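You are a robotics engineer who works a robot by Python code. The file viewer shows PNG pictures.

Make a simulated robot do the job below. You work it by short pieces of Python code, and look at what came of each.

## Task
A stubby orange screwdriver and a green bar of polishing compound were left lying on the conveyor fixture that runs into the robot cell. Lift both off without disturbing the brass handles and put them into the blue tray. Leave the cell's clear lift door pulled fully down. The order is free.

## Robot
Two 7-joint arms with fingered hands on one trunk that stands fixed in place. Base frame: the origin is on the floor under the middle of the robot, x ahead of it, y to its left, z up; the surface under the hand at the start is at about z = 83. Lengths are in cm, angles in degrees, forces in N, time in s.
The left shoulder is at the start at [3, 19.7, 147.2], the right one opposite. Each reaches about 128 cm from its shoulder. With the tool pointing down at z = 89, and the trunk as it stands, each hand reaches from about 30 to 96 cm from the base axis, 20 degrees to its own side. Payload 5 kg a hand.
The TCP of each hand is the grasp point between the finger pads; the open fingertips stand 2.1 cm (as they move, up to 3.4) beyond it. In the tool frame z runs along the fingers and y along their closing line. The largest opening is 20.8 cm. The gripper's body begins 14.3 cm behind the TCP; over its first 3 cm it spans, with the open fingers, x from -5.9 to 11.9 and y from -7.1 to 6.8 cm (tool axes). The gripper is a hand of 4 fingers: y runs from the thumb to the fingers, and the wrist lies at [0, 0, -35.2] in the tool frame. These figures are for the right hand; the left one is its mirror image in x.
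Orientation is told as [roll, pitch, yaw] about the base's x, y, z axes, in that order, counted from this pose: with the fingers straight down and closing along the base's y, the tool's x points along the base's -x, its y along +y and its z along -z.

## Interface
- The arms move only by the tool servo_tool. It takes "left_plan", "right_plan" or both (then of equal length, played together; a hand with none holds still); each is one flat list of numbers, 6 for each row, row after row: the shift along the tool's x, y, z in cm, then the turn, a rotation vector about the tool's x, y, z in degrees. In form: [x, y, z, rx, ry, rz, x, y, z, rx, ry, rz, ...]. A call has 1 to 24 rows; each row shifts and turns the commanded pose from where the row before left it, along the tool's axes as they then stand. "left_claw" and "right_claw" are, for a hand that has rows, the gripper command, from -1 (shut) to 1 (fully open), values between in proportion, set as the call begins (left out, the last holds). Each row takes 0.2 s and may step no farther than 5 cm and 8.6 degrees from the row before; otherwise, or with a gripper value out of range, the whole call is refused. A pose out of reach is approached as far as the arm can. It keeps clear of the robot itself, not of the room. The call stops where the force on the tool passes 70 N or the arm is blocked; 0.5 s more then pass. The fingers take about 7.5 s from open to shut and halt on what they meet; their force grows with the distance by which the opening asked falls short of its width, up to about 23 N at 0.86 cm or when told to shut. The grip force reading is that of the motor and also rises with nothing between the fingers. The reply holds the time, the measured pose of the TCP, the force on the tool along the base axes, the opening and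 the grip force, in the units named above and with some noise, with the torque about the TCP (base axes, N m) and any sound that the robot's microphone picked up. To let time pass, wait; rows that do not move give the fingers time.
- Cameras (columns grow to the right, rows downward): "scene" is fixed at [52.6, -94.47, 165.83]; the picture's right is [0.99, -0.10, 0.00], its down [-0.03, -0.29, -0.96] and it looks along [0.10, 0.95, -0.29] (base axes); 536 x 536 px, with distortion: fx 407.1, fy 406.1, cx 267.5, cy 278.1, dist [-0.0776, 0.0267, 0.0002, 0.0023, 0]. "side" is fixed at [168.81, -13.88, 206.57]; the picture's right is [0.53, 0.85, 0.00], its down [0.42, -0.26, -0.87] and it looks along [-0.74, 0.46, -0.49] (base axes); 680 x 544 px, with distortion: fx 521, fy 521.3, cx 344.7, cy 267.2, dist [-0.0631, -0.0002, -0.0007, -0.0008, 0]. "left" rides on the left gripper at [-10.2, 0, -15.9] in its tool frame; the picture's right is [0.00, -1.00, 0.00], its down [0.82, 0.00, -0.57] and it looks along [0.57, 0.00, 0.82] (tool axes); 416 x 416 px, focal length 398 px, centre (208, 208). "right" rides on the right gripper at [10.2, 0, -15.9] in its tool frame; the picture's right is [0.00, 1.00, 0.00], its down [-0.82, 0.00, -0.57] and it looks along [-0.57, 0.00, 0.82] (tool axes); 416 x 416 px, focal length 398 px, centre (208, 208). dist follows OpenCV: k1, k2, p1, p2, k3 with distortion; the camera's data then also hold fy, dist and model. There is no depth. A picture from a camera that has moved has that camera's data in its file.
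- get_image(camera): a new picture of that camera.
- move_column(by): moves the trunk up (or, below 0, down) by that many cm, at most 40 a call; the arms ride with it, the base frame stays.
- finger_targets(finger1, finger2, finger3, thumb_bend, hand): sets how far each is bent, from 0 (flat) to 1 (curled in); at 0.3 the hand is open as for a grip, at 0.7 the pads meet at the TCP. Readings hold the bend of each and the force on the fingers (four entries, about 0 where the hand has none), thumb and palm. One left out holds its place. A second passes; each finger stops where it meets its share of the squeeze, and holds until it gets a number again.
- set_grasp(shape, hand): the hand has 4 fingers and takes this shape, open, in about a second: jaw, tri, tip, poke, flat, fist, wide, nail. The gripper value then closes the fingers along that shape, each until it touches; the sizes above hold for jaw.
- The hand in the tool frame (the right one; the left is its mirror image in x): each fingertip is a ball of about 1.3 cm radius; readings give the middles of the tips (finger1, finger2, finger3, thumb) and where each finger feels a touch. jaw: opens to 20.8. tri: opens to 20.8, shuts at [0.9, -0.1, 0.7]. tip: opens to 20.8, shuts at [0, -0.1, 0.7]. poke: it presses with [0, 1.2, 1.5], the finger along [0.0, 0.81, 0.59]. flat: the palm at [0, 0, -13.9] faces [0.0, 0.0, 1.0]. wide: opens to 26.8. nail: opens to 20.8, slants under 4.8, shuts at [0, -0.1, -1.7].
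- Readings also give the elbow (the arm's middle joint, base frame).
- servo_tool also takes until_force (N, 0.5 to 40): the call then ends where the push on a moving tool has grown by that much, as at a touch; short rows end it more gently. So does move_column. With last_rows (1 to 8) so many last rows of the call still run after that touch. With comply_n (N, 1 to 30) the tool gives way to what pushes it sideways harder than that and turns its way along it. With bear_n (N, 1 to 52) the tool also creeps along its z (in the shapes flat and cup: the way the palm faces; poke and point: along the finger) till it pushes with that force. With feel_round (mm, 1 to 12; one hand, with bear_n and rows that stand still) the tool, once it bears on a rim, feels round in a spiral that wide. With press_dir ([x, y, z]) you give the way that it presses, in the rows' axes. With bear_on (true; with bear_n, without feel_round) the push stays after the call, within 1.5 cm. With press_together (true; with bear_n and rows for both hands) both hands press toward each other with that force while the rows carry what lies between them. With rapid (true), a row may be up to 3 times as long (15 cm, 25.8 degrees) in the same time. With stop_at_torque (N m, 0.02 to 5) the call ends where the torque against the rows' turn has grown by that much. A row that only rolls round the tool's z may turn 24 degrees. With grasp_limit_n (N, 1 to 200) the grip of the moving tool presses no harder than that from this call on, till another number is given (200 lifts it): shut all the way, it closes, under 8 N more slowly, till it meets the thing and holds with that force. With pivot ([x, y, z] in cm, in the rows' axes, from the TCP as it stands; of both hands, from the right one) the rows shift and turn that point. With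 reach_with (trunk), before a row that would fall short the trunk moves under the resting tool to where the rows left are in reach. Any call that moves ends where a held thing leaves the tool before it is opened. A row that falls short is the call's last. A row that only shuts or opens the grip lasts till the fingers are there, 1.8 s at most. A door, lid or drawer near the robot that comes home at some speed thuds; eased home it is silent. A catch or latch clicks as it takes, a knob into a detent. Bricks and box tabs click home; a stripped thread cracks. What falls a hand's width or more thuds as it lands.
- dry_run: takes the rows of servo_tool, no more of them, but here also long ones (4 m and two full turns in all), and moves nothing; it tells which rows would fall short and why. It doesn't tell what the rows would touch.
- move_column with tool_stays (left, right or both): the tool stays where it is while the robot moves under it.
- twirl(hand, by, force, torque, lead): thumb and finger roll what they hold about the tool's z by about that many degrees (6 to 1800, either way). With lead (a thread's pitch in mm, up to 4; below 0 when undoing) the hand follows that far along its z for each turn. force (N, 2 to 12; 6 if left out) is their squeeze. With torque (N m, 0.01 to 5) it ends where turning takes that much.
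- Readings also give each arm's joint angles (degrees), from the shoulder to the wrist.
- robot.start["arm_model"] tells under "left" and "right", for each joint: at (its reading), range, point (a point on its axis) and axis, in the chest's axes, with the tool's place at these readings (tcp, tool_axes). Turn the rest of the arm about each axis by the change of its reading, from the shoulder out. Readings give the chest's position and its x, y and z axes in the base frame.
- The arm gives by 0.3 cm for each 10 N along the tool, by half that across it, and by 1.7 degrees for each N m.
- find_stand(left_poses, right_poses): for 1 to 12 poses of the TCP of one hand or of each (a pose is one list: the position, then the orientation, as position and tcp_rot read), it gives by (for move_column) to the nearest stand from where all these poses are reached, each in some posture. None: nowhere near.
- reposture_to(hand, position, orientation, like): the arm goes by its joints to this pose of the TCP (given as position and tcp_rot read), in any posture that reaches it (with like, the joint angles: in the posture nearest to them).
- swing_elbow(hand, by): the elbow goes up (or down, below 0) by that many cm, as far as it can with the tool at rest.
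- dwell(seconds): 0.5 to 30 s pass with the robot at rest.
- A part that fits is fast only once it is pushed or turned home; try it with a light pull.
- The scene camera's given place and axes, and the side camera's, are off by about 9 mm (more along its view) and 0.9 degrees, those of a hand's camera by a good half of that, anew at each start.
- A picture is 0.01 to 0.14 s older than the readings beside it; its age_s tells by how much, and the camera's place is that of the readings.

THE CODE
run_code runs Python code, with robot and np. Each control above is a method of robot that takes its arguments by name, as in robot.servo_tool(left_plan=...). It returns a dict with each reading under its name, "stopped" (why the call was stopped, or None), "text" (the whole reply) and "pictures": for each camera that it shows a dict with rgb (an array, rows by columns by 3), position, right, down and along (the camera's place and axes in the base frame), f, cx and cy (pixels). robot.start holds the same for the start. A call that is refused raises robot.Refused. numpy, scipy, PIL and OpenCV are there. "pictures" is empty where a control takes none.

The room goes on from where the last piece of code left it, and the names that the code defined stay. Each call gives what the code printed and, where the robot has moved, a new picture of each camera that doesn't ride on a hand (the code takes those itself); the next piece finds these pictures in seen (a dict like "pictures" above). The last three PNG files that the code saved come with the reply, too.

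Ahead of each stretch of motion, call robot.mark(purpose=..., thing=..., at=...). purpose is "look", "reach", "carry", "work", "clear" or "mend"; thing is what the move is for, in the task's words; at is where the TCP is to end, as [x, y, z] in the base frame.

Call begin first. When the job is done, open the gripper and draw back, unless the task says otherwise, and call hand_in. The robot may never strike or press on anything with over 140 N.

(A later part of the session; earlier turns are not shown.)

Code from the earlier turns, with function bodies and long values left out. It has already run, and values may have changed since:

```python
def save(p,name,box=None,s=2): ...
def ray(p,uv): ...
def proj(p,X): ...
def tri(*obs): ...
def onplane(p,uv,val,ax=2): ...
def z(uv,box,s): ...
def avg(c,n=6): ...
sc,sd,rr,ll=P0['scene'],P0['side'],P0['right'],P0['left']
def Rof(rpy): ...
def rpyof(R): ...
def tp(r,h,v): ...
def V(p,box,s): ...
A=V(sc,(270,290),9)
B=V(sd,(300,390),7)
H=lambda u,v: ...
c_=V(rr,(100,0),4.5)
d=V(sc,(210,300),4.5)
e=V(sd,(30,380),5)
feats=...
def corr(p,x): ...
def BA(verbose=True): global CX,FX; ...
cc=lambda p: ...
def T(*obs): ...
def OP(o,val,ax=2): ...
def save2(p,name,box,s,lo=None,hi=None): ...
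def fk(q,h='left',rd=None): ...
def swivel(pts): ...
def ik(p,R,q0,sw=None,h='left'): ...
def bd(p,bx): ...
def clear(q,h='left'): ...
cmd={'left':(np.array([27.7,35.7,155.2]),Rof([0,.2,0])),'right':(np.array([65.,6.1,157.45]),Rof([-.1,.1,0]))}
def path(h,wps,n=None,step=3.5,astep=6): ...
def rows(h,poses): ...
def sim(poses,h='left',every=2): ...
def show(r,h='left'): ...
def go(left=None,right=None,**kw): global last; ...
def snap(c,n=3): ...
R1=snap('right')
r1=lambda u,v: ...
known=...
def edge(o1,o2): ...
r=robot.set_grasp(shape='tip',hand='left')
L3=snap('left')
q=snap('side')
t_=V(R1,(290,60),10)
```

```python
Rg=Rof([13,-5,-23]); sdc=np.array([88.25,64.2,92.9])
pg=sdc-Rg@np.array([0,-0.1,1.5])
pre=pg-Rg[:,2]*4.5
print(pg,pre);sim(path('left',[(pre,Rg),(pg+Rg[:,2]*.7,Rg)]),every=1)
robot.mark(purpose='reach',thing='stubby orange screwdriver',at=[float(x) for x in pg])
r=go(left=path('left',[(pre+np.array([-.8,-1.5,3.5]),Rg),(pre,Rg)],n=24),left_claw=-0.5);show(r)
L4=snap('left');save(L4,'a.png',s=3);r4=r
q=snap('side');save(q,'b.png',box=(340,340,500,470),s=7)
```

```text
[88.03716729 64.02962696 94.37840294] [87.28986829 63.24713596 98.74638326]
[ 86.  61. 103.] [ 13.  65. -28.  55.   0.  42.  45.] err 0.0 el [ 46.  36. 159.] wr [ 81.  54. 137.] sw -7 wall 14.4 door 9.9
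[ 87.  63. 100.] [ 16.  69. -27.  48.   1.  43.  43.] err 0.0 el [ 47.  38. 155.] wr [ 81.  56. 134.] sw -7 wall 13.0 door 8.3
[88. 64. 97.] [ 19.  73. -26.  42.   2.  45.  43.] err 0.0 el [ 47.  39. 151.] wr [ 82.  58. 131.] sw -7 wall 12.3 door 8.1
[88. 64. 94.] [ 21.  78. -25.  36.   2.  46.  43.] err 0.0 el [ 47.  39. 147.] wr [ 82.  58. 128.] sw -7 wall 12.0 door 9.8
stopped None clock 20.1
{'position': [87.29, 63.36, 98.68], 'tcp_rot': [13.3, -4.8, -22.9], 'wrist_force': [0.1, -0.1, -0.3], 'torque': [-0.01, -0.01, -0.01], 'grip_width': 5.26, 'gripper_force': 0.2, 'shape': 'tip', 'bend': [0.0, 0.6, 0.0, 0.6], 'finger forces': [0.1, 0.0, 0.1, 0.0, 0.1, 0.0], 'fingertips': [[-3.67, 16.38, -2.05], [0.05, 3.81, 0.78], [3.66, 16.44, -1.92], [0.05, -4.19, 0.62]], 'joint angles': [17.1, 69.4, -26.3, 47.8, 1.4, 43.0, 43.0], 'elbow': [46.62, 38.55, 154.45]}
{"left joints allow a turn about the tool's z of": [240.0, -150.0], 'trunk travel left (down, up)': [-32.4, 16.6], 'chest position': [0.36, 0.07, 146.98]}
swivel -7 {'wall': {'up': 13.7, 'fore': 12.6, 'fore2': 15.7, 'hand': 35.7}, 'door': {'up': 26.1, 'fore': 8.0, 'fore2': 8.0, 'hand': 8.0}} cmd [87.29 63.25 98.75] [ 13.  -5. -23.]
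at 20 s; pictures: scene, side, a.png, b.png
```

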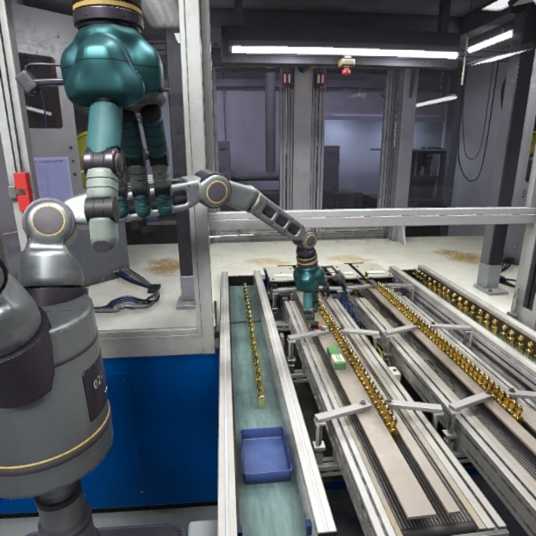

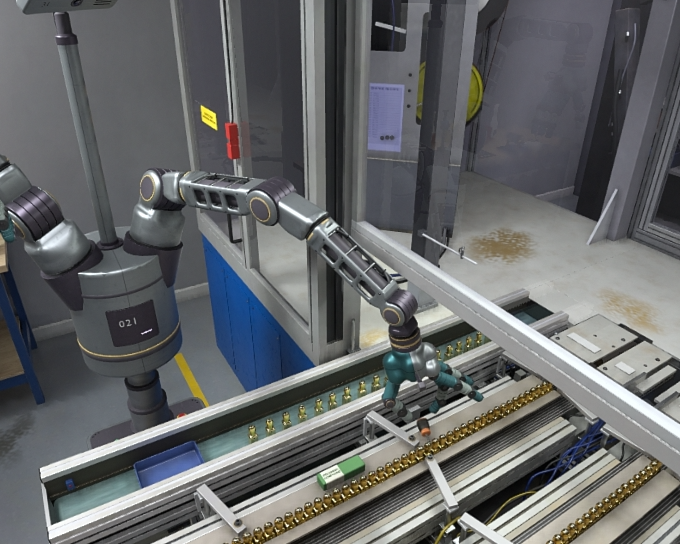

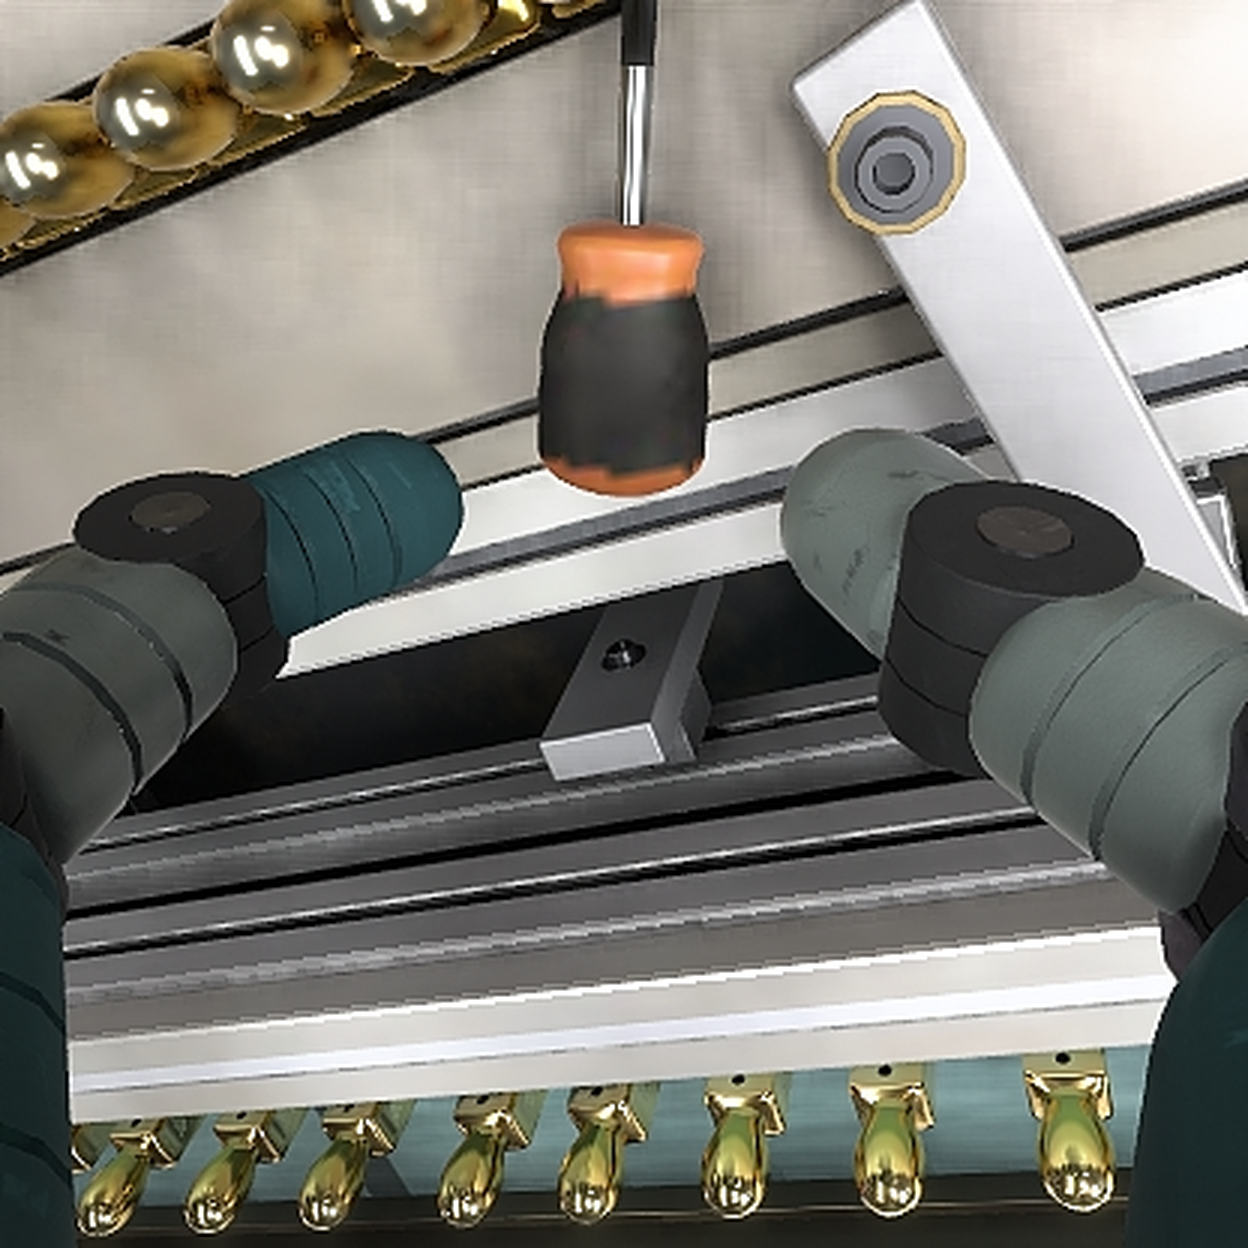

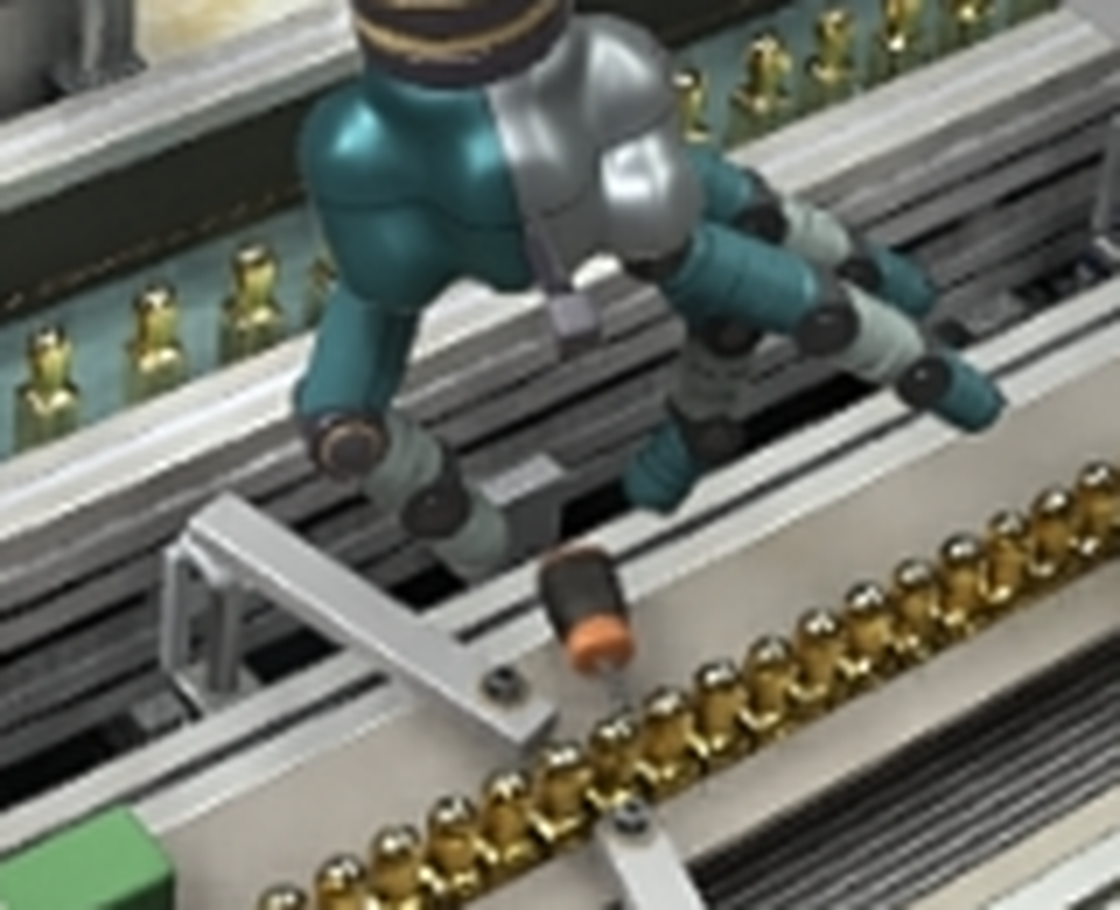

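```python
l3=V(L3,(0,0),3);l4=V(L4,(0,0),3);s4=V(q,(340,340),7)
known=known[:14]
known+=[(tp(r4,'left',[0,3.85,.8]),l4(378,512),2),(tp(r4,'left',[0,-4.15,.6]),l4(878,518),2),(tp(r4,'left',[-3.7,16.4,-2]),s4(975,403),1),(tp(r4,'left',[0,3.85,.8]),s4(655,484),1)]
feats['bolt2'].append(l4(893,173))
feats['br2'].append(l3(977,612));feats['scr']=[l3(535,515),l4(622,656)]
feats['blk']=[l3(470,614),l4(557,780),B(822,103)]
feats['shaft0']=[l3(477,99),l4(632,225)]
feats['hole']=[l3(895,856),l4(885,1070)]
feats['brtip']=[l4(793,80),B(836,358)]
del feats['hole']
BA()
print('mid',T(A(400,311),B(862,243),l3(477,235),l4(623,385)),T(l3(477,235),l4(623,385)))
for uv in [(638,0),(632,225),(623,385),(622,497),(539,420),(707,420)]: print(uv,OP(l4(*uv),92.8),OP(l4(*uv),92.2))
print('knobs',[OP(l4(*uv),94.2) for uv in [(165,108),(283,45),(420,-8)]])
print(edge(l4(900,288),c_(1400,542)),edge(l4(900,288),A(435,420)),edge(l4(600,22),c_(1400,664)))
```

```text
{'scene': array([-0.03, -0.06, -0.21, -0.67, -0.18,  0.29]), 'side': array([ 0.02, -0.28, -0.78,  0.35,  0.07, -0.96]), 'right': array([ 0.11, -0.06, -0.99,  0.05,  0.85, -0.25]), 'left': array([ 0.09,  0.5 ,  0.17, -0.26,  0.1 , -0.21])} [4.2284228  0.04921799] 21.288116995555157
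[-0.1 -0.1 -0.3 -1.2 -0.3  0.5  0.  -0.6 -1.   0.6  0.1 -1.7  0.4 -0.2
 -2.2  0.1  2.8 -0.8  0.3  1.8  0.4 -0.9  0.3 -0.7 -0.1 -0.2 -0.2 -0.2
 -0.7 -0.4  1.2  0.6  0.8  0.6  0.4 -0.2 -0.4  0.   0.4 -1.   0.1  0.3
 -0.5  0.8 -0.2  0.3 -0.5  0.1 -0.2  0.1  0.3  0.9  0.5 -0.4 -1.   0.4
 -0.6  0.   0.3 -0.1 -0.1 -0.5  0.1 -0.2  0.2 -0.2 -0.1  0.2 -0.   0.2
 -0.3  0.3 -0.1 -0.   0.9  0.1  0.3  0.2 -0.7  0.6  1.7 -0.9 -0.4 -0.2
 -0.4  0.4  0.3  0.1  0.1  0.4  0.2 -0.4 -0.1  0.1 -0.3 -0.   0.4  0.3
 -0.3  0.4  0.3 -0.3 -0.5 -0.2 -0.6 -0.8 -0.1 -0.3  0.7 -0.5  0.3 -0.2
 -0.3 -0.6 -0.9 -1.1 -0.1  0.7 -0.1  0.  -0.   0.1 -0.1  0.1 -0.   0.1
 -0.4  0.4 -0.   0.6  0.9  0.5 -0.3 -0.3  0.3 -0.1  0.3  0.2  0.8 -0.7
 -0.7 -0.2 -0.3 -0.4 -0.1  0.5 -0.1 -0.1 -0.   0.2 -0.1  0.  -0.   0.1
  0.3 -0.   0.  -0.2  0.2  0.3  0.  -0.2  0.2  0.2  0.1 -0.4  0.1 -0.1
 -0.1  0.1  0.1 -0.1  0.1  0.2  1.1  0.2 -0.1  0.3  0.1 -0.2  0.   0.
  0.1  0.   0.3 -0.3 -0.9  0.6 -0.2  0. ]
bolt1 [90.52  5.69 93.52]
bolt1b [98.56  5.58 93.71]
br1a [75.19  2.43 92.71]
br1b [75.76  0.16 92.75]
bolt2 [90.46 58.29 93.54]
br2 [75.   54.98 92.73]
br2b [113.54  55.19  92.61]
br3 [116.29  55.32  92.57]
box [116.43  41.99  81.32]
bolt3 [131.16   5.67  93.84]
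bolt3b [139.16   5.64  93.64]
lab1 [88.17 34.73 94.11]
lab2 [91.87 34.79 94.19]
tray1 [53.86  5.68 86.53]
tray2 [ 53.81 -11.93  86.92]
tray3 [66.45  5.59 86.64]
tray4 [ 66.35 -12.02  86.82]
pin [ 45.85  66.15 104.78]
sens [ 52.32 -28.76  88.33]
scr [75.7  72.52 79.7 ]
blk [74.48 73.96 85.16]
shaft0 [90.97 63.2  92.41]
brtip [92.37 59.52 93.1 ]
mid (array([88.07, 64.33, 92.94]), [0.11, 0.2, 0.09, 0.14]) (array([88.09, 64.5 , 92.44]), [0.0, 0.0])
(638, 0) [94.44 61.67 92.8 ] [94.47 61.8  92.2 ]
(632, 225) [91.01 63.1  92.8 ] [90.94 63.27 92.2 ]
(623, 385) [88.18 64.37 92.8 ] [88.04 64.58 92.2 ]
(622, 497) [85.92 65.27 92.8 ] [85.72 65.5  92.2 ]
(539, 420) [88.   66.35 92.8 ] [87.85 66.61 92.2 ]
(707, 420) [87.01 62.98 92.8 ] [86.84 63.15 92.2 ]
knobs [array([95.85, 70.24, 94.2 ]), array([95.95, 67.51, 94.2 ]), array([95.8 , 64.79, 94.2 ])]
(array([87.97, 58.91, 90.98]), array([87.97, 52.31, 90.98])) (array([87.99, 58.9 , 91.04]), array([87.99, 56.06, 91.04])) (array([94.42, 62.81, 91.29]), array([94.42, 54.11, 91.29]))
at 20 s; pictures: none, as the robot has not moved
```

```python
def intool(o,r,xval,ax=0):
    oo,v=ray(cc(o[0]),o[1]);R=Rof(r['left_tcp_rot']);oo=R.T@(oo-np.array(r['left_position']));v=R.T@v
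    return (oo+v*(xval-oo[ax])/v[ax]).round(2)
for uv in [(1024,538),(905,530),(1143,550),(1010,480)]: print('thumb knuckle',intool(l4(*uv),r4,-1.55))
for uv in [(170,518),(75,525),(266,505)]: print('finger knuckle',intool(l4(*uv),r4,-1.35))
for uv in [(780,515),(875,428),(464,508),(375,431)]: print('tips',intool(l4(*uv),r4,0))
sdc=np.array([88.2,64.38,92.7])
for off in (0.9,1.2):
    pg=sdc-Rg@np.array([0,-0.1,off]);print(pg,'thumb',pg+Rg@[0,-3.2,.6],pg+Rg@[0,-3.7,.6],'fing',pg+Rg@[0,3,.8])
```

```text
thumb knuckle [-1.55 -5.44 -2.53]
thumb knuckle [-1.55 -3.88 -2.34]
thumb knuckle [-1.55 -6.94 -2.81]
thumb knuckle [-1.55 -5.69 -0.89]
finger knuckle [-1.35  6.18 -1.86]
finger knuckle [-1.35  7.41 -2.07]
finger knuckle [-1.35  4.95 -1.47]
tips [ 0.   -2.67  0.75]
tips [ 0.   -4.8   4.04]
tips [0.   2.5  0.89]
tips [0.   4.43 3.71]
[88.08680715 64.3139591  93.59600557] thumb [87.02590461 61.52365775 92.29650404] [86.84456986 61.07137127 92.18445652] fing [89.30766881 67.16678749 93.49176088]
[88.03698722 64.26179303 93.88720426] thumb [86.97608468 61.47149169 92.58770273] [86.79474992 61.01920521 92.4756552 ] fing [89.25784888 67.11462142 93.78295956]
at 20 s; pictures: none, as the robot has not moved
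```

```python
pg=sdc-Rg@np.array([0,-0.1,1.0])-np.array([0,.1,0])
r=go(left=path('left',[(pg,Rg)],n=8),left_claw=-0.56,until_force=4);show(r)
L5=snap('left');save(L5,'a.png',s=3)
```

```text
stopped None clock 23.2
{'position': [88.0, 64.23, 93.68], 'tcp_rot': [13.3, -4.8, -22.9], 'wrist_force': [-0.4, 0.9, 0.3], 'torque': [0.02, 0.02, 0.01], 'grip_width': 4.62, 'gripper_force': 0.0, 'shape': 'tip', 'bend': [0.0, 0.61, 0.0, 0.61], 'finger forces': [0.0, 0.1, 0.0, 0.0, 0.0, 0.0], 'fingertips': [[-3.67, 16.38, -2.05], [0.03, 3.62, 0.83], [3.7, 16.36, -2.0], [0.0, -3.82, 0.49]], 'joint angles': [20.3, 76.0, -25.7, 38.8, 1.8, 44.6, 43.0], 'elbow': [46.93, 39.23, 148.1]}
{"left joints allow a turn about the tool's z of": [230.0, -140.0], 'trunk travel left (down, up)': [-32.4, 16.6], 'chest position': [0.37, 0.07, 146.98]}
swivel -7 {'wall': {'up': 13.0, 'fore': 12.1, 'fore2': 15.6, 'hand': 36.5}, 'door': {'up': 25.3, 'fore': 9.7, 'fore2': 9.6, 'hand': 9.7}} cmd [88.07 64.2  93.69] [ 13.  -5. -23.]
at 23 s; pictures: scene, side, a.png
```

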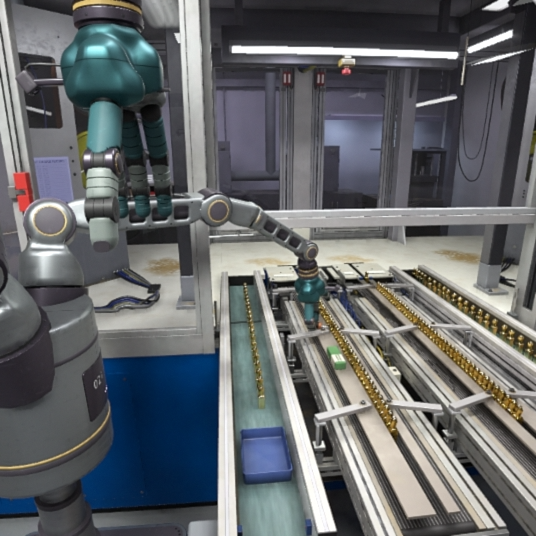

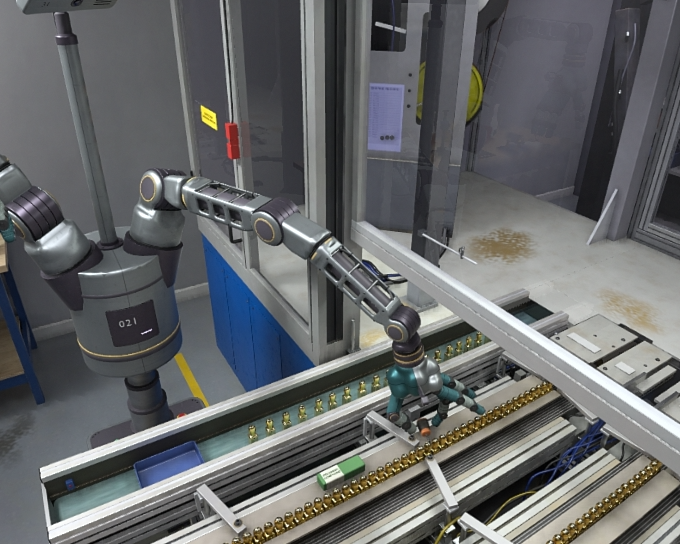

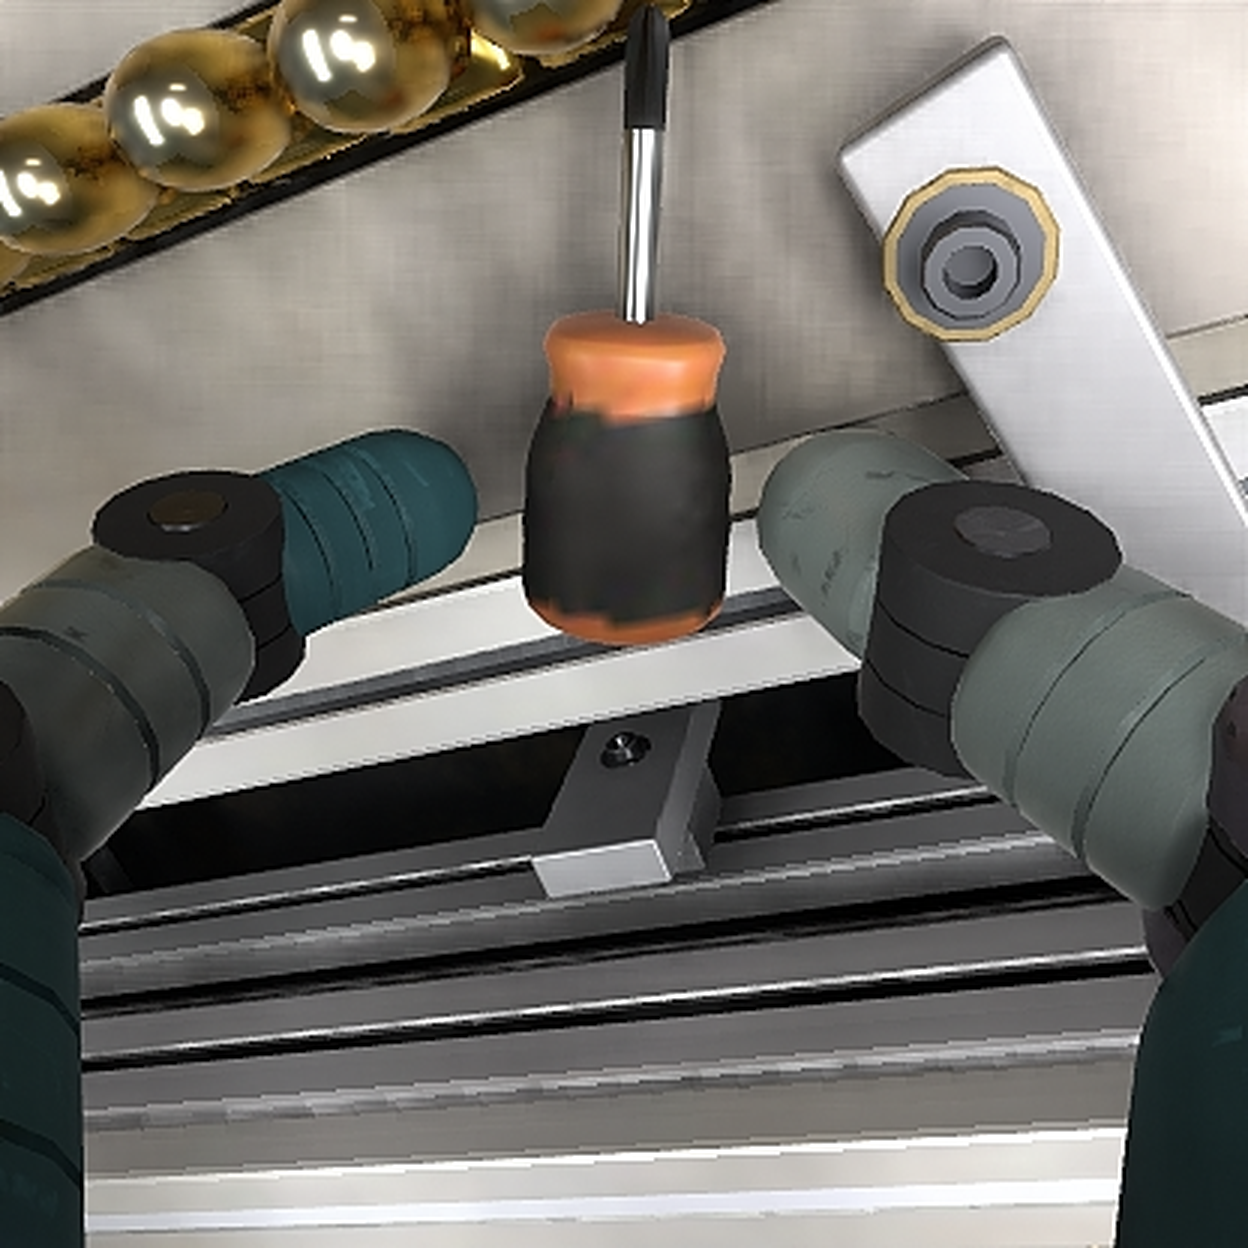

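```python
r=go(left=[cmd['left']]*3,left_claw=-1,grasp_limit_n=10);show(r)
L6=snap('left');save(L6,'a.png',s=3)
```

```text
stopped None clock 25.1
{'position': [88.0, 64.2, 93.65], 'tcp_rot': [13.3, -4.7, -23.0], 'wrist_force': [-2.2, 0.4, 0.0], 'mean force': [-0.65, -0.02, 0.33], 'torque': [0.01, 0.03, -0.03], 'grip_width': 3.13, 'gripper_force': 8.0, 'shape': 'tip', 'bend': [0.18, 0.65, 0.19, 0.63], 'finger forces': [0.0, 3.6, 0.0, 0.0, 5.0, 0.1], 'fingertips': [[-3.67, 13.55, 0.12], [-0.01, 2.59, 0.88], [3.75, 13.42, 0.03], [0.03, -3.19, 0.48]], 'touch': [None, [0.15, 1.47, 0.75], None, [-0.14, -2.2, 0.79]], 'joint angles': [20.3, 76.1, -25.7, 38.6, 1.8, 44.8, 42.9], 'elbow': [46.86, 39.49, 147.88]}
{"left joints allow a turn about the tool's z of": [230.0, -140.0], 'trunk travel left (down, up)': [-32.4, 16.6], 'chest position': [0.36, 0.08, 146.98]}
swivel -7 {'wall': {'up': 13.0, 'fore': 12.1, 'fore2': 15.7, 'hand': 36.5}, 'door': {'up': 25.3, 'fore': 9.8, 'fore2': 9.7, 'hand': 9.8}} cmd [88.07 64.2  93.69] [ 13.  -5. -23.]
at 25 s; pictures: scene, side, a.png
```

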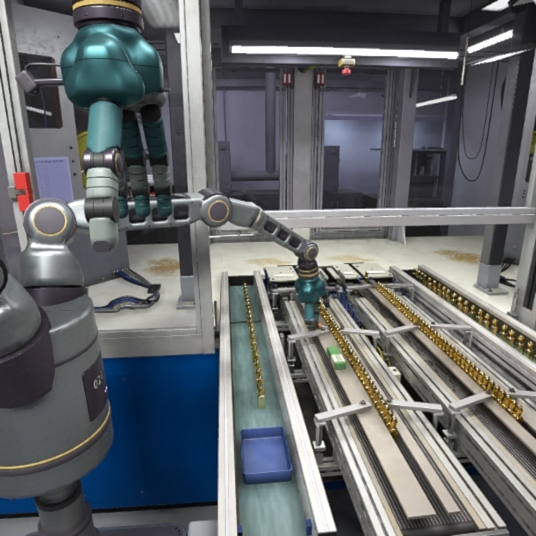

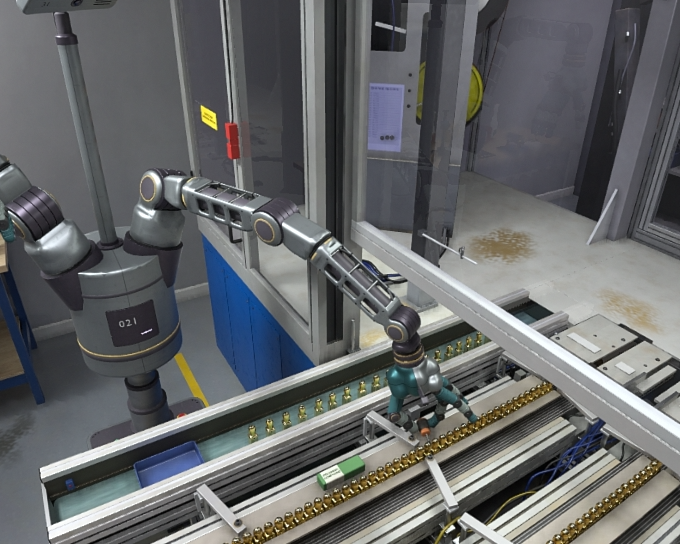

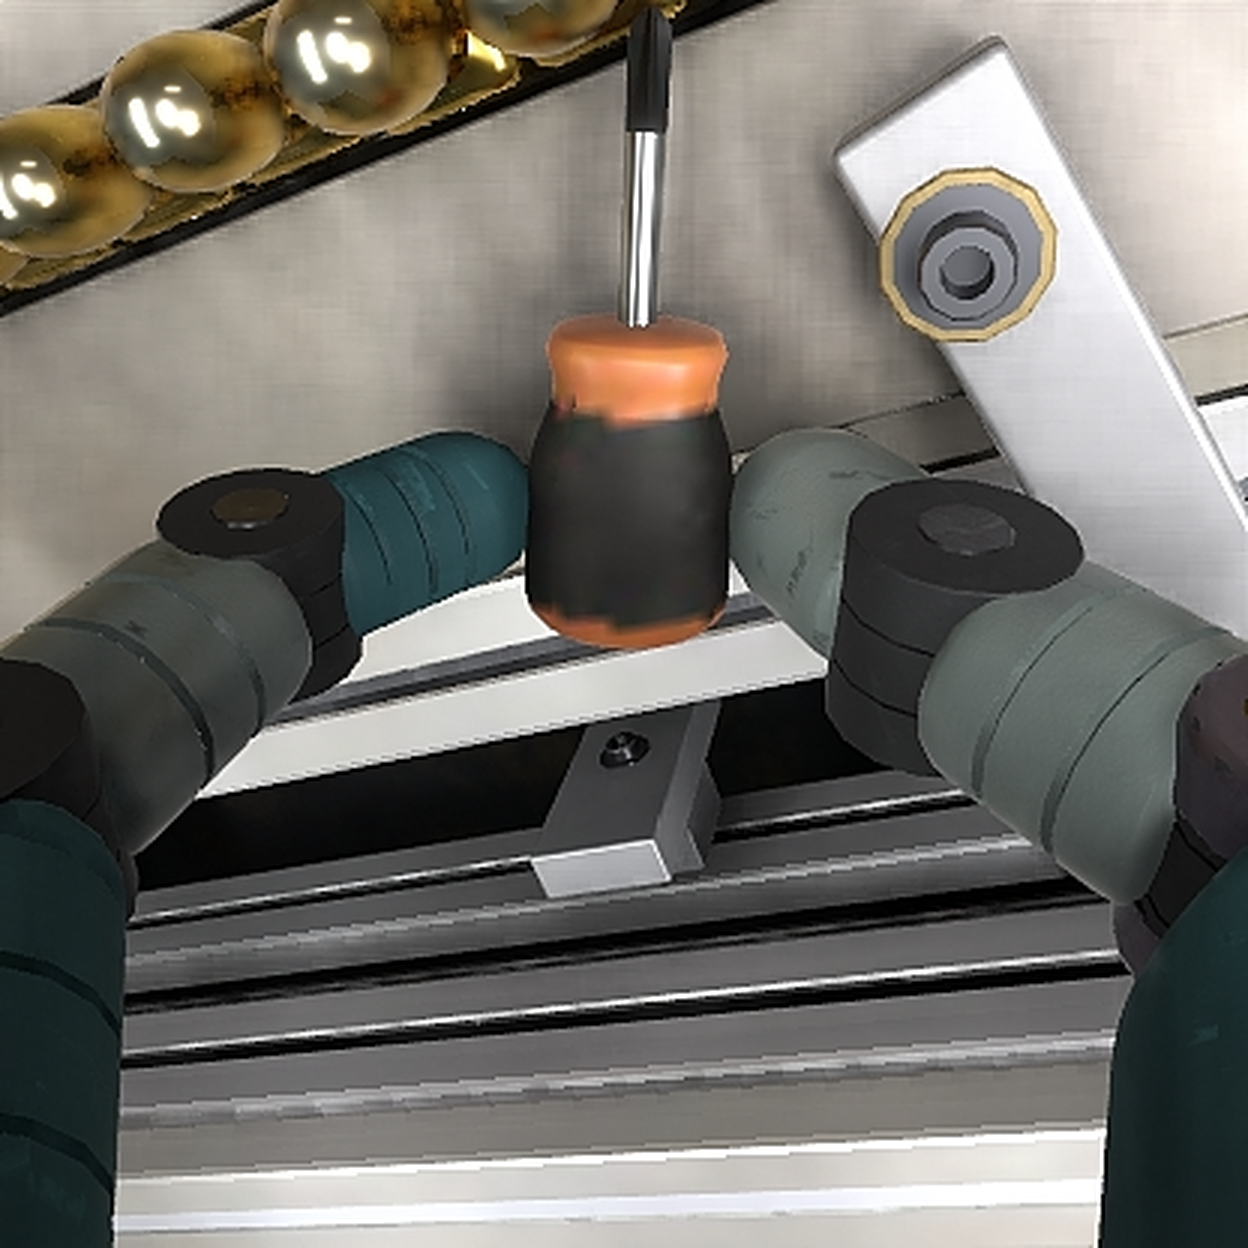

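```python
robot.mark(purpose='carry',thing='stubby orange screwdriver',at=[62,0,86])
p=cmd['left'][0]
ps=[(p+np.array([-1.8,-.3,2.2]),Rof([15,-5,-23])),(p+np.array([-3.2,-1.5,4.4]),Rof([16,-5,-23])),(p+np.array([-4.4,-3.5,6.4]),Rof([16,-5,-23])),(p+np.array([-5.5,-6,8.2]),Rof([16,-5,-23]))]
r=go(left=ps);show(r)
save(seen['side'],'c.png',box=(400,370,520,460),s=9)
L7=snap('left');save(L7,'a.png',s=2.5)
q=snap('side');save(q,'b.png',box=(340,340,560,480),s=6)
```

```text
stopped None clock 26.6
{'position': [82.44, 58.06, 101.63], 'tcp_rot': [15.9, -5.0, -22.9], 'wrist_force': [-0.7, -0.5, -1.5], 'torque': [0.02, 0.03, -0.01], 'grip_width': 3.08, 'gripper_force': 9.6, 'shape': 'tip', 'bend': [0.26, 0.65, 0.26, 0.63], 'finger forces': [0.1, 8.1, 0.0, 0.0, 8.3, 0.0], 'fingertips': [[-3.74, 12.35, 0.55], [-0.01, 2.59, 0.88], [3.75, 12.46, 0.57], [0.05, -3.1, 0.5]], 'touch': [None, [0.14, 1.62, 0.78], None, [0.07, -1.72, 0.56]], 'joint angles': [7.3, 59.6, -30.9, 71.8, -0.5, 29.6, 47.5], 'elbow': [45.45, 34.13, 164.16]}
{"left joints allow a turn about the tool's z of": [260.0, -160.0], 'trunk travel left (down, up)': [-32.4, 16.6], 'chest position': [0.36, 0.05, 146.98]}
swivel -8 {'wall': {'up': 18.3, 'fore': 16.2, 'fore2': 17.3, 'hand': 30.3}, 'door': {'up': 30.7, 'fore': 14.5, 'fore2': 14.5, 'hand': 14.0}} cmd [ 82.57  58.2  101.89] [ 16.  -5. -23.]
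at 27 s; pictures: scene, side, c.png, a.png, b.png
```

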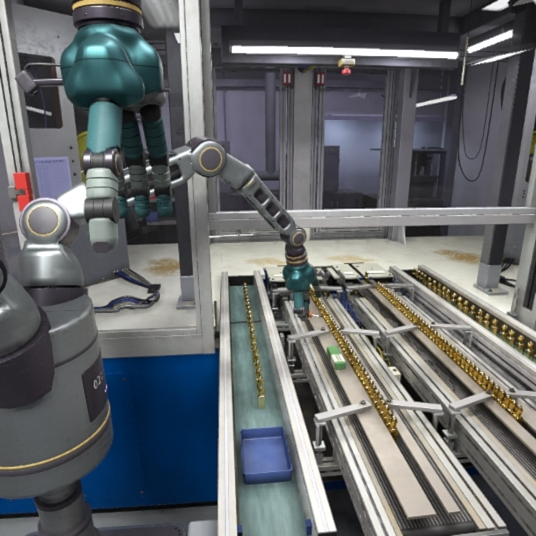

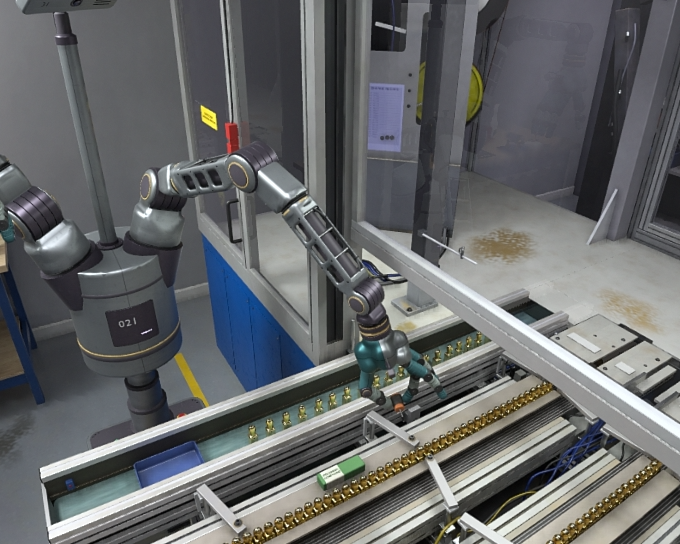

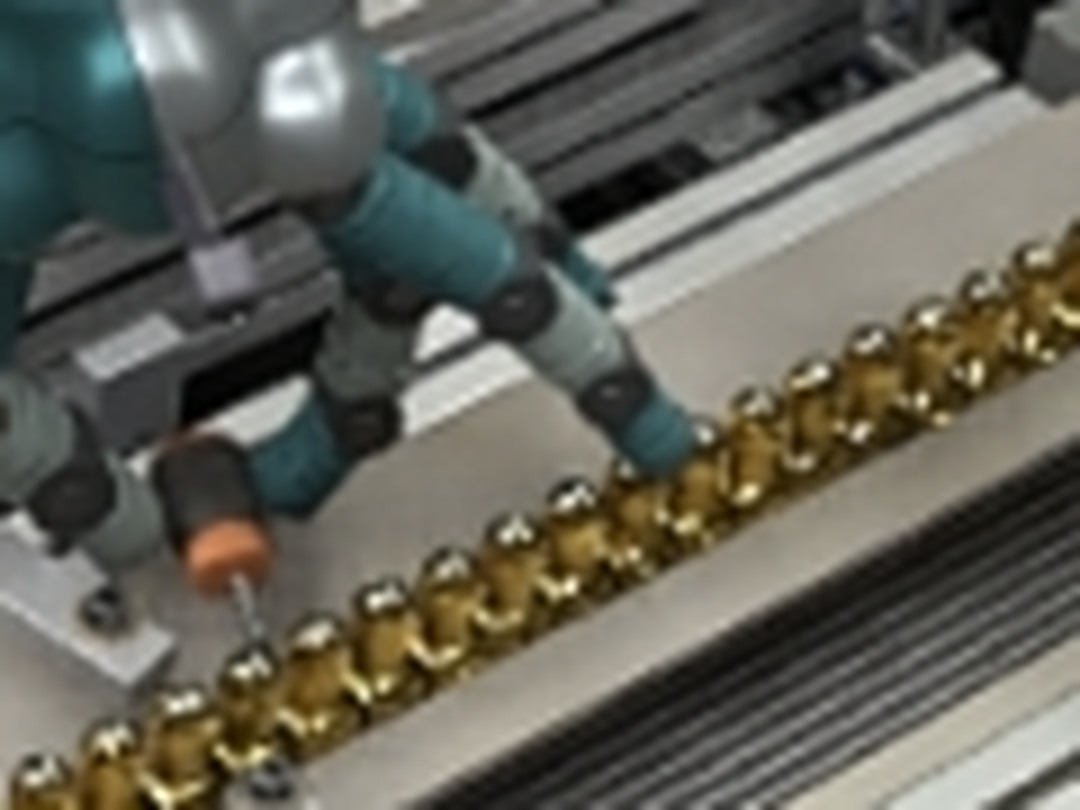

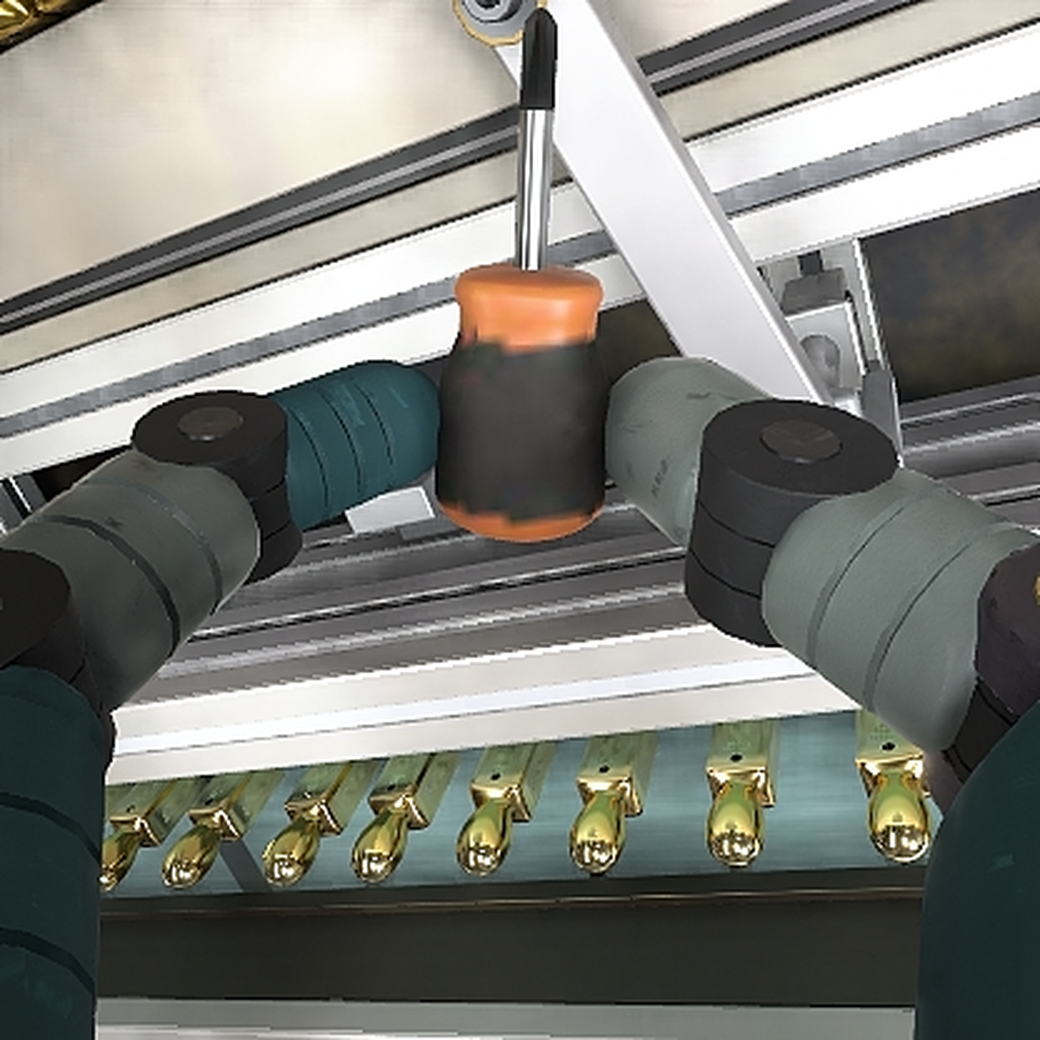

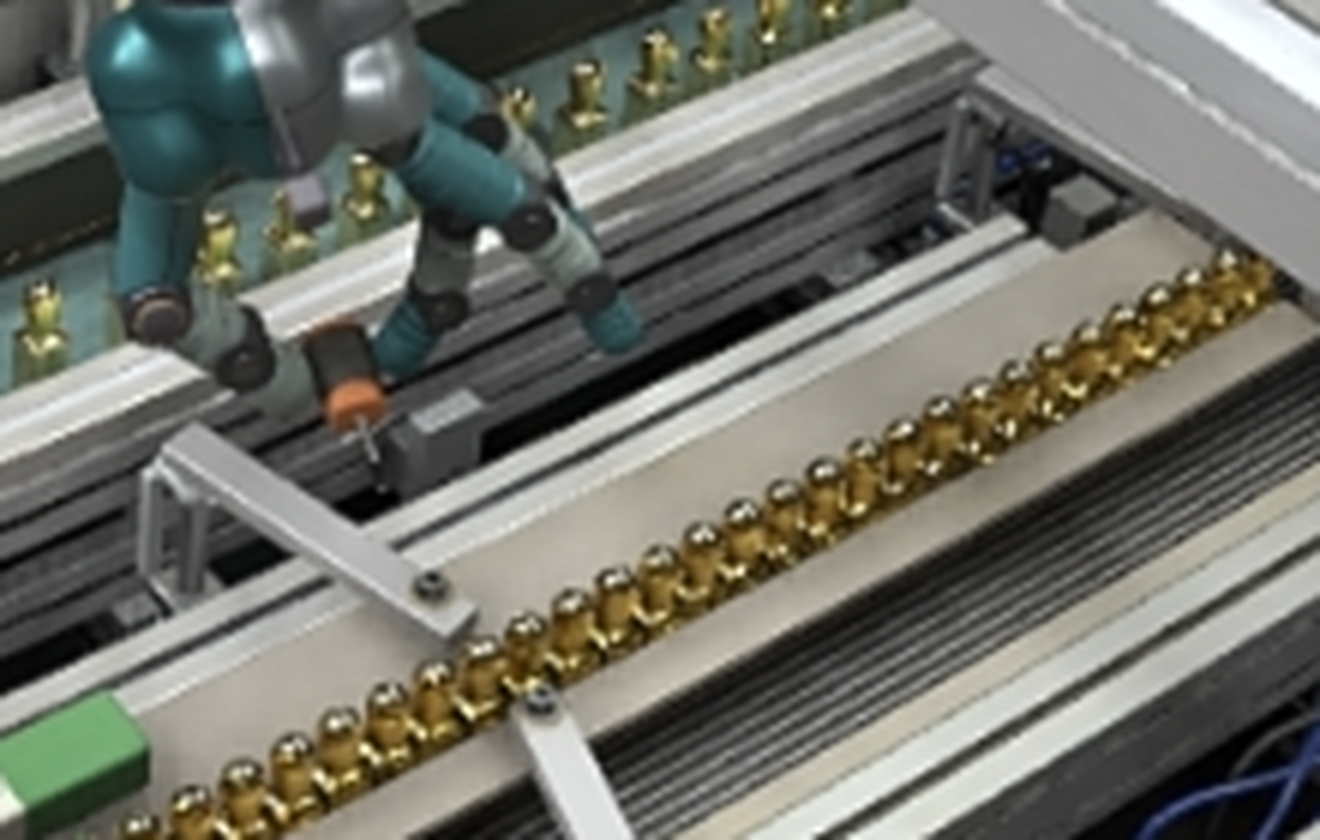

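```python
r7=r;s7=V(q,(340,340),6);l7=V(L7,(0,0),2.5)
for n,uv,xv in [('th mid',(155,322),-1.8),('th kn',(245,366),-1.55),('f1 kn',(590,291),-5),('f1 mid',(528,229),-5.1),('f2 kn',(440,310),-1.3),('f2 mid',(455,222),-1.4)]: print(n,intool(s7(*uv),r7,xv))
print('th mid r4',intool(s4(342,447),r4,-1.8),'f1 kn/mid r4',intool(s4(925,382),r4,-5),intool(s4(828,328),r4,-5.1))
print('tip',intool(l7(541,6),r7,1.9,2),'butt',intool(l7(522,520),r7,.6,2),'front',intool(l7(533,270),r7,1.3,2))
print('chan',T(d(487,1045),e(88,735)),T(d(567,1040),e(97,795)), OP(e(57,492),91.85),OP(t_(500,180),91.85),OP(t_(500,898),91.85))
dif=np.abs(q['rgb'].astype(int)-sd['rgb'].astype(int)).max(2)
save({'rgb':np.clip(dif*4,0,255)},'a.png',box=(300,340,580,520),s=4)
```

```text
th mid [-1.8  -7.83 -7.02]
th kn [-1.55 -4.47 -2.66]
f1 kn [-5.   11.72 -3.42]
f1 mid [-5.1   9.63 -8.11]
f2 kn [-1.3   5.13 -1.98]
f2 mid [-1.4   6.89 -6.78]
th mid r4 [-1.8  -8.59 -7.35] f1 kn/mid r4 [-5.   14.3  -4.97] [-5.1  10.76 -9.14]
tip [-7.41 -0.27  1.9 ] butt [ 1.95 -0.05  0.6 ] front [-3.16 -0.2   1.3 ]
chan (array([ 68.2 , -34.99,  91.92]), [0.0, 0.0]) (array([ 71.85, -35.02,  91.84]), [0.05, 0.05]) [ 51.71 -34.91  91.85] [51.65 -7.63 91.85] [67.97 -4.4  91.85]
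at 27 s; pictures: a.png
```

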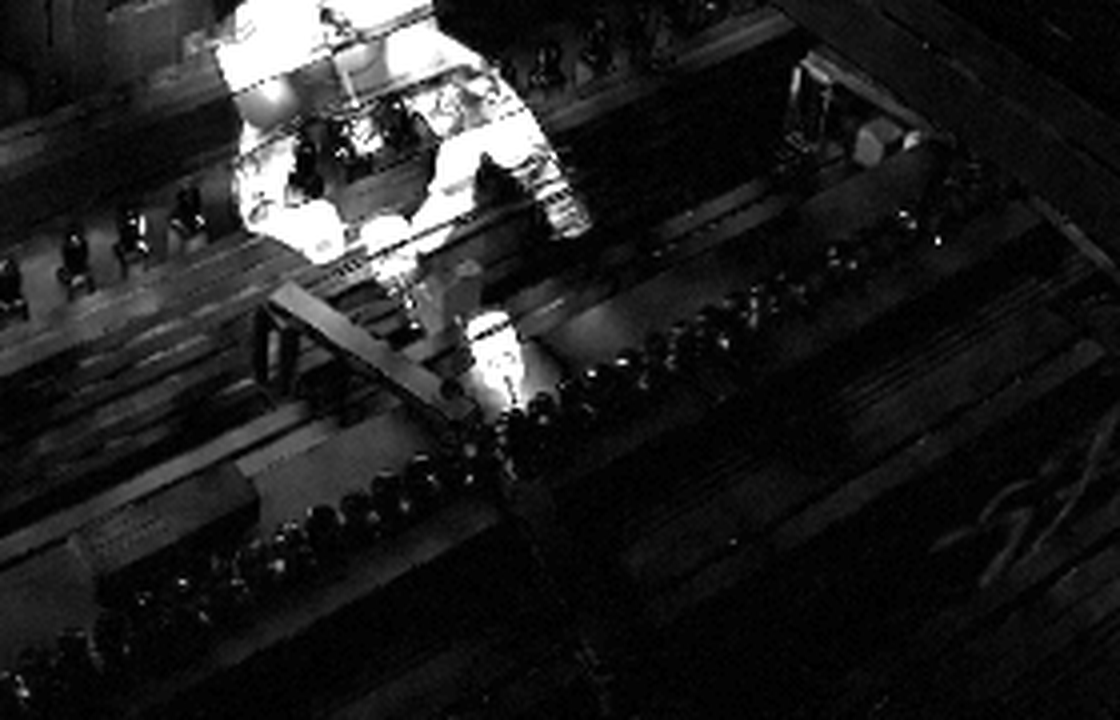

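```python
from scipy.optimize import minimize
def chain(x,pts,rs,n=5):
    o=[]
    for (a_,ra),(b_,rb) in zip(zip(pts[:-1],rs[:-1]),zip(pts[1:],rs[1:])):
        for t in np.linspace(0,1,n): o.append([x,*(np.array(a_)*(1-t)+np.array(b_)*t),ra*(1-t)+rb*t])
    for p_,r_ in zip(pts[1:3],rs[1:3]):
        for sx in(-1,1):
            for an in np.linspace(0,2*np.pi,8,endpoint=False): o.append([x+sx*r_,p_[0]+r_*np.cos(an),p_[1]+r_*np.sin(an),0])
    return o
idle0=sum([chain(x,[(16.4,-2),(14.2,-5.1),(10.8,-9.1),(4.5,-14.5)],[1.3,1.3,1.5,1.6]) for x in(-3.7,3.7)],[])
idle1=sum([chain(x,[(12.4,.55),(11.7,-3.3),(9.6,-8.1),(4.5,-14.5)],[1.3,1.3,1.5,1.6]) for x in(-3.7,3.7)],[])
act=sum([chain(0,[(2.6+o,.9),(5.05+o,-1.9),(6.9+o*.7,-6.8),(4.5,-14.5)],[1.3,1.3,1.5,1.6])+chain(0,[(-3.1-o,.5),(-4.5-o,-2.65),(-7.8-o*.7,-7),(-4.5,-14.5)],[1.5,1.55,1.8,1.8]) for o in(0,.5)],[])
sds=np.array([[.5,-.1,.75,1.6],[-1,-.15,.95,1.5],[-2.3,-.2,1.15,1.35],[-5,-.25,1.55,.3],[-7.2,-.27,1.9,.3]]+[[1.9,-.05+1.4*np.cos(t),.6+1.4*np.sin(t),.1] for t in np.linspace(0,6.28,9)])
env=[([47,-36,70],[51.8,150,91.9]),([68,-36,70],[72,150,91.9]),([53.7,-12.1,80],[54.25,5.9,86.8]),([66.3,-12.1,80],[66.8,5.9,86.8]),([53.7,-12.1,80],[66.8,-11.6,86.8]),([53.7,5.4,80],[66.8,5.9,86.8])]
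def sdf(Pn,envs=None):
    o=[]
    for lo,hi in (envs or env):
        dd=np.maximum(np.array(lo)-Pn,Pn-np.array(hi));o.append(np.linalg.norm(np.maximum(dd,0),axis=1)+np.minimum(dd.max(1),0))
    return np.min(o,0)
def W(x,S_): return x[:3]+S_[:,:3]@Rof(x[3:]).T
for nm,hs in(('idle0',np.array(act+idle0)),('idle.26',np.array(act+idle0+idle1))):
  for yaw in (0,-15,-30,-45,-60,-75,-90,30,45,60):
    best=None
    for ro in (10,22,35):
     for y0 in (-4,0):
      def cons(v):
        x=np.r_[v,yaw];Ph=W(x,hs);Ps=W(x,sds);rs=sds[:,3]
        return np.r_[sdf(Ph)-hs[:,3]-.45,Ph[:,2]-hs[:,3]-83.75,Ps[:,2]-rs-83.65,Ps[:,0]-rs-54.8,65.8-Ps[:,0]-rs,Ps[:,1]-rs+11.1,4.9-Ps[:,1]-rs]
      def info(v):
        x=np.r_[v,yaw];Ps=W(x,sds);rs=sds[:,3];free=(Ps[:,0]-rs).min()-54.3 if yaw<=0 else 66.3-(Ps[:,0]+rs).max()
        return Ps[0,2]-1.6-83.65,free
      s=minimize(lambda v:info(v)[0]-.25*info(v)[1]+1e-4*(v[4]+5)**2,[61 if yaw<=0 else 58,y0,88.5,ro,-5],constraints={'type':'ineq','fun':cons},bounds=[(55,66),(-11,5),(84,95),(-10,45),(-30,20)],method='SLSQP')
      if cons(s.x).min()>-.03 and(best is None or s.fun<best.fun): best=s
    if best is not None: print(nm,yaw,best.x.round(2),np.round(info(best.x),2))
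```

```text
idle0 0 [58.19 -2.38 86.03 -1.49 -3.75] [-0.    1.84]
idle0 -15 [58.52 -1.92 86.03 -1.49 -3.75] [-0.    1.95]
idle0 -30 [59.31 -4.   86.88 19.01  6.54] [0.96 2.58]
idle0 -45 [60.69 -4.   87.34 13.08 12.17] [1.46 3.94]
idle0 -60 [60.98 -4.   87.8   8.54 12.3 ] [1.92 4.41]
idle0 -75 [ 61.32   0.    89.09   8.82 -14.51] [2.98 5.2 ]
idle0 -90 [60.78  0.   88.85  6.61 -5.88] [2.8  4.86]
idle0 30 [57.61  0.   86.73 16.27  7.12] [0.8  2.54]
idle0 45 [ 58.77  -4.    86.56  14.92 -21.83] [0.43 2.17]
idle0 60 [ 58.89  -4.    87.91   9.54 -17.03] [1.8  3.43]
idle.26 0 [58.19 -2.27 86.03 -0.87 -3.78] [0.   1.84]
idle.26 -15 [58.52 -1.87 86.03 -0.87 -3.78] [0.   1.95]
idle.26 -30 [59.73  0.   88.81 34.08 20.  ] [3.1  2.96]
idle.26 -45 [ 60.09  -4.    90.06  14.39 -18.41] [3.94 3.61]
idle.26 -60 [61.84 -4.   89.61 18.49 10.68] [3.72 5.38]
idle.26 -75 [62.13  0.   89.86 17.98  4.7 ] [3.91 6.06]
idle.26 30 [ 5.749e+01 -8.000e-02  8.738e+01  2.914e+01  1.356e+01] [1.56 3.16]
idle.26 45 [57.41 -1.5  87.56 31.61  0.87] [1.63 4.06]
idle.26 60 [57.33 -4.   89.32 21.42 -5.17] [3.29 5.38]
at 27 s; pictures: none, as the robot has not moved
```

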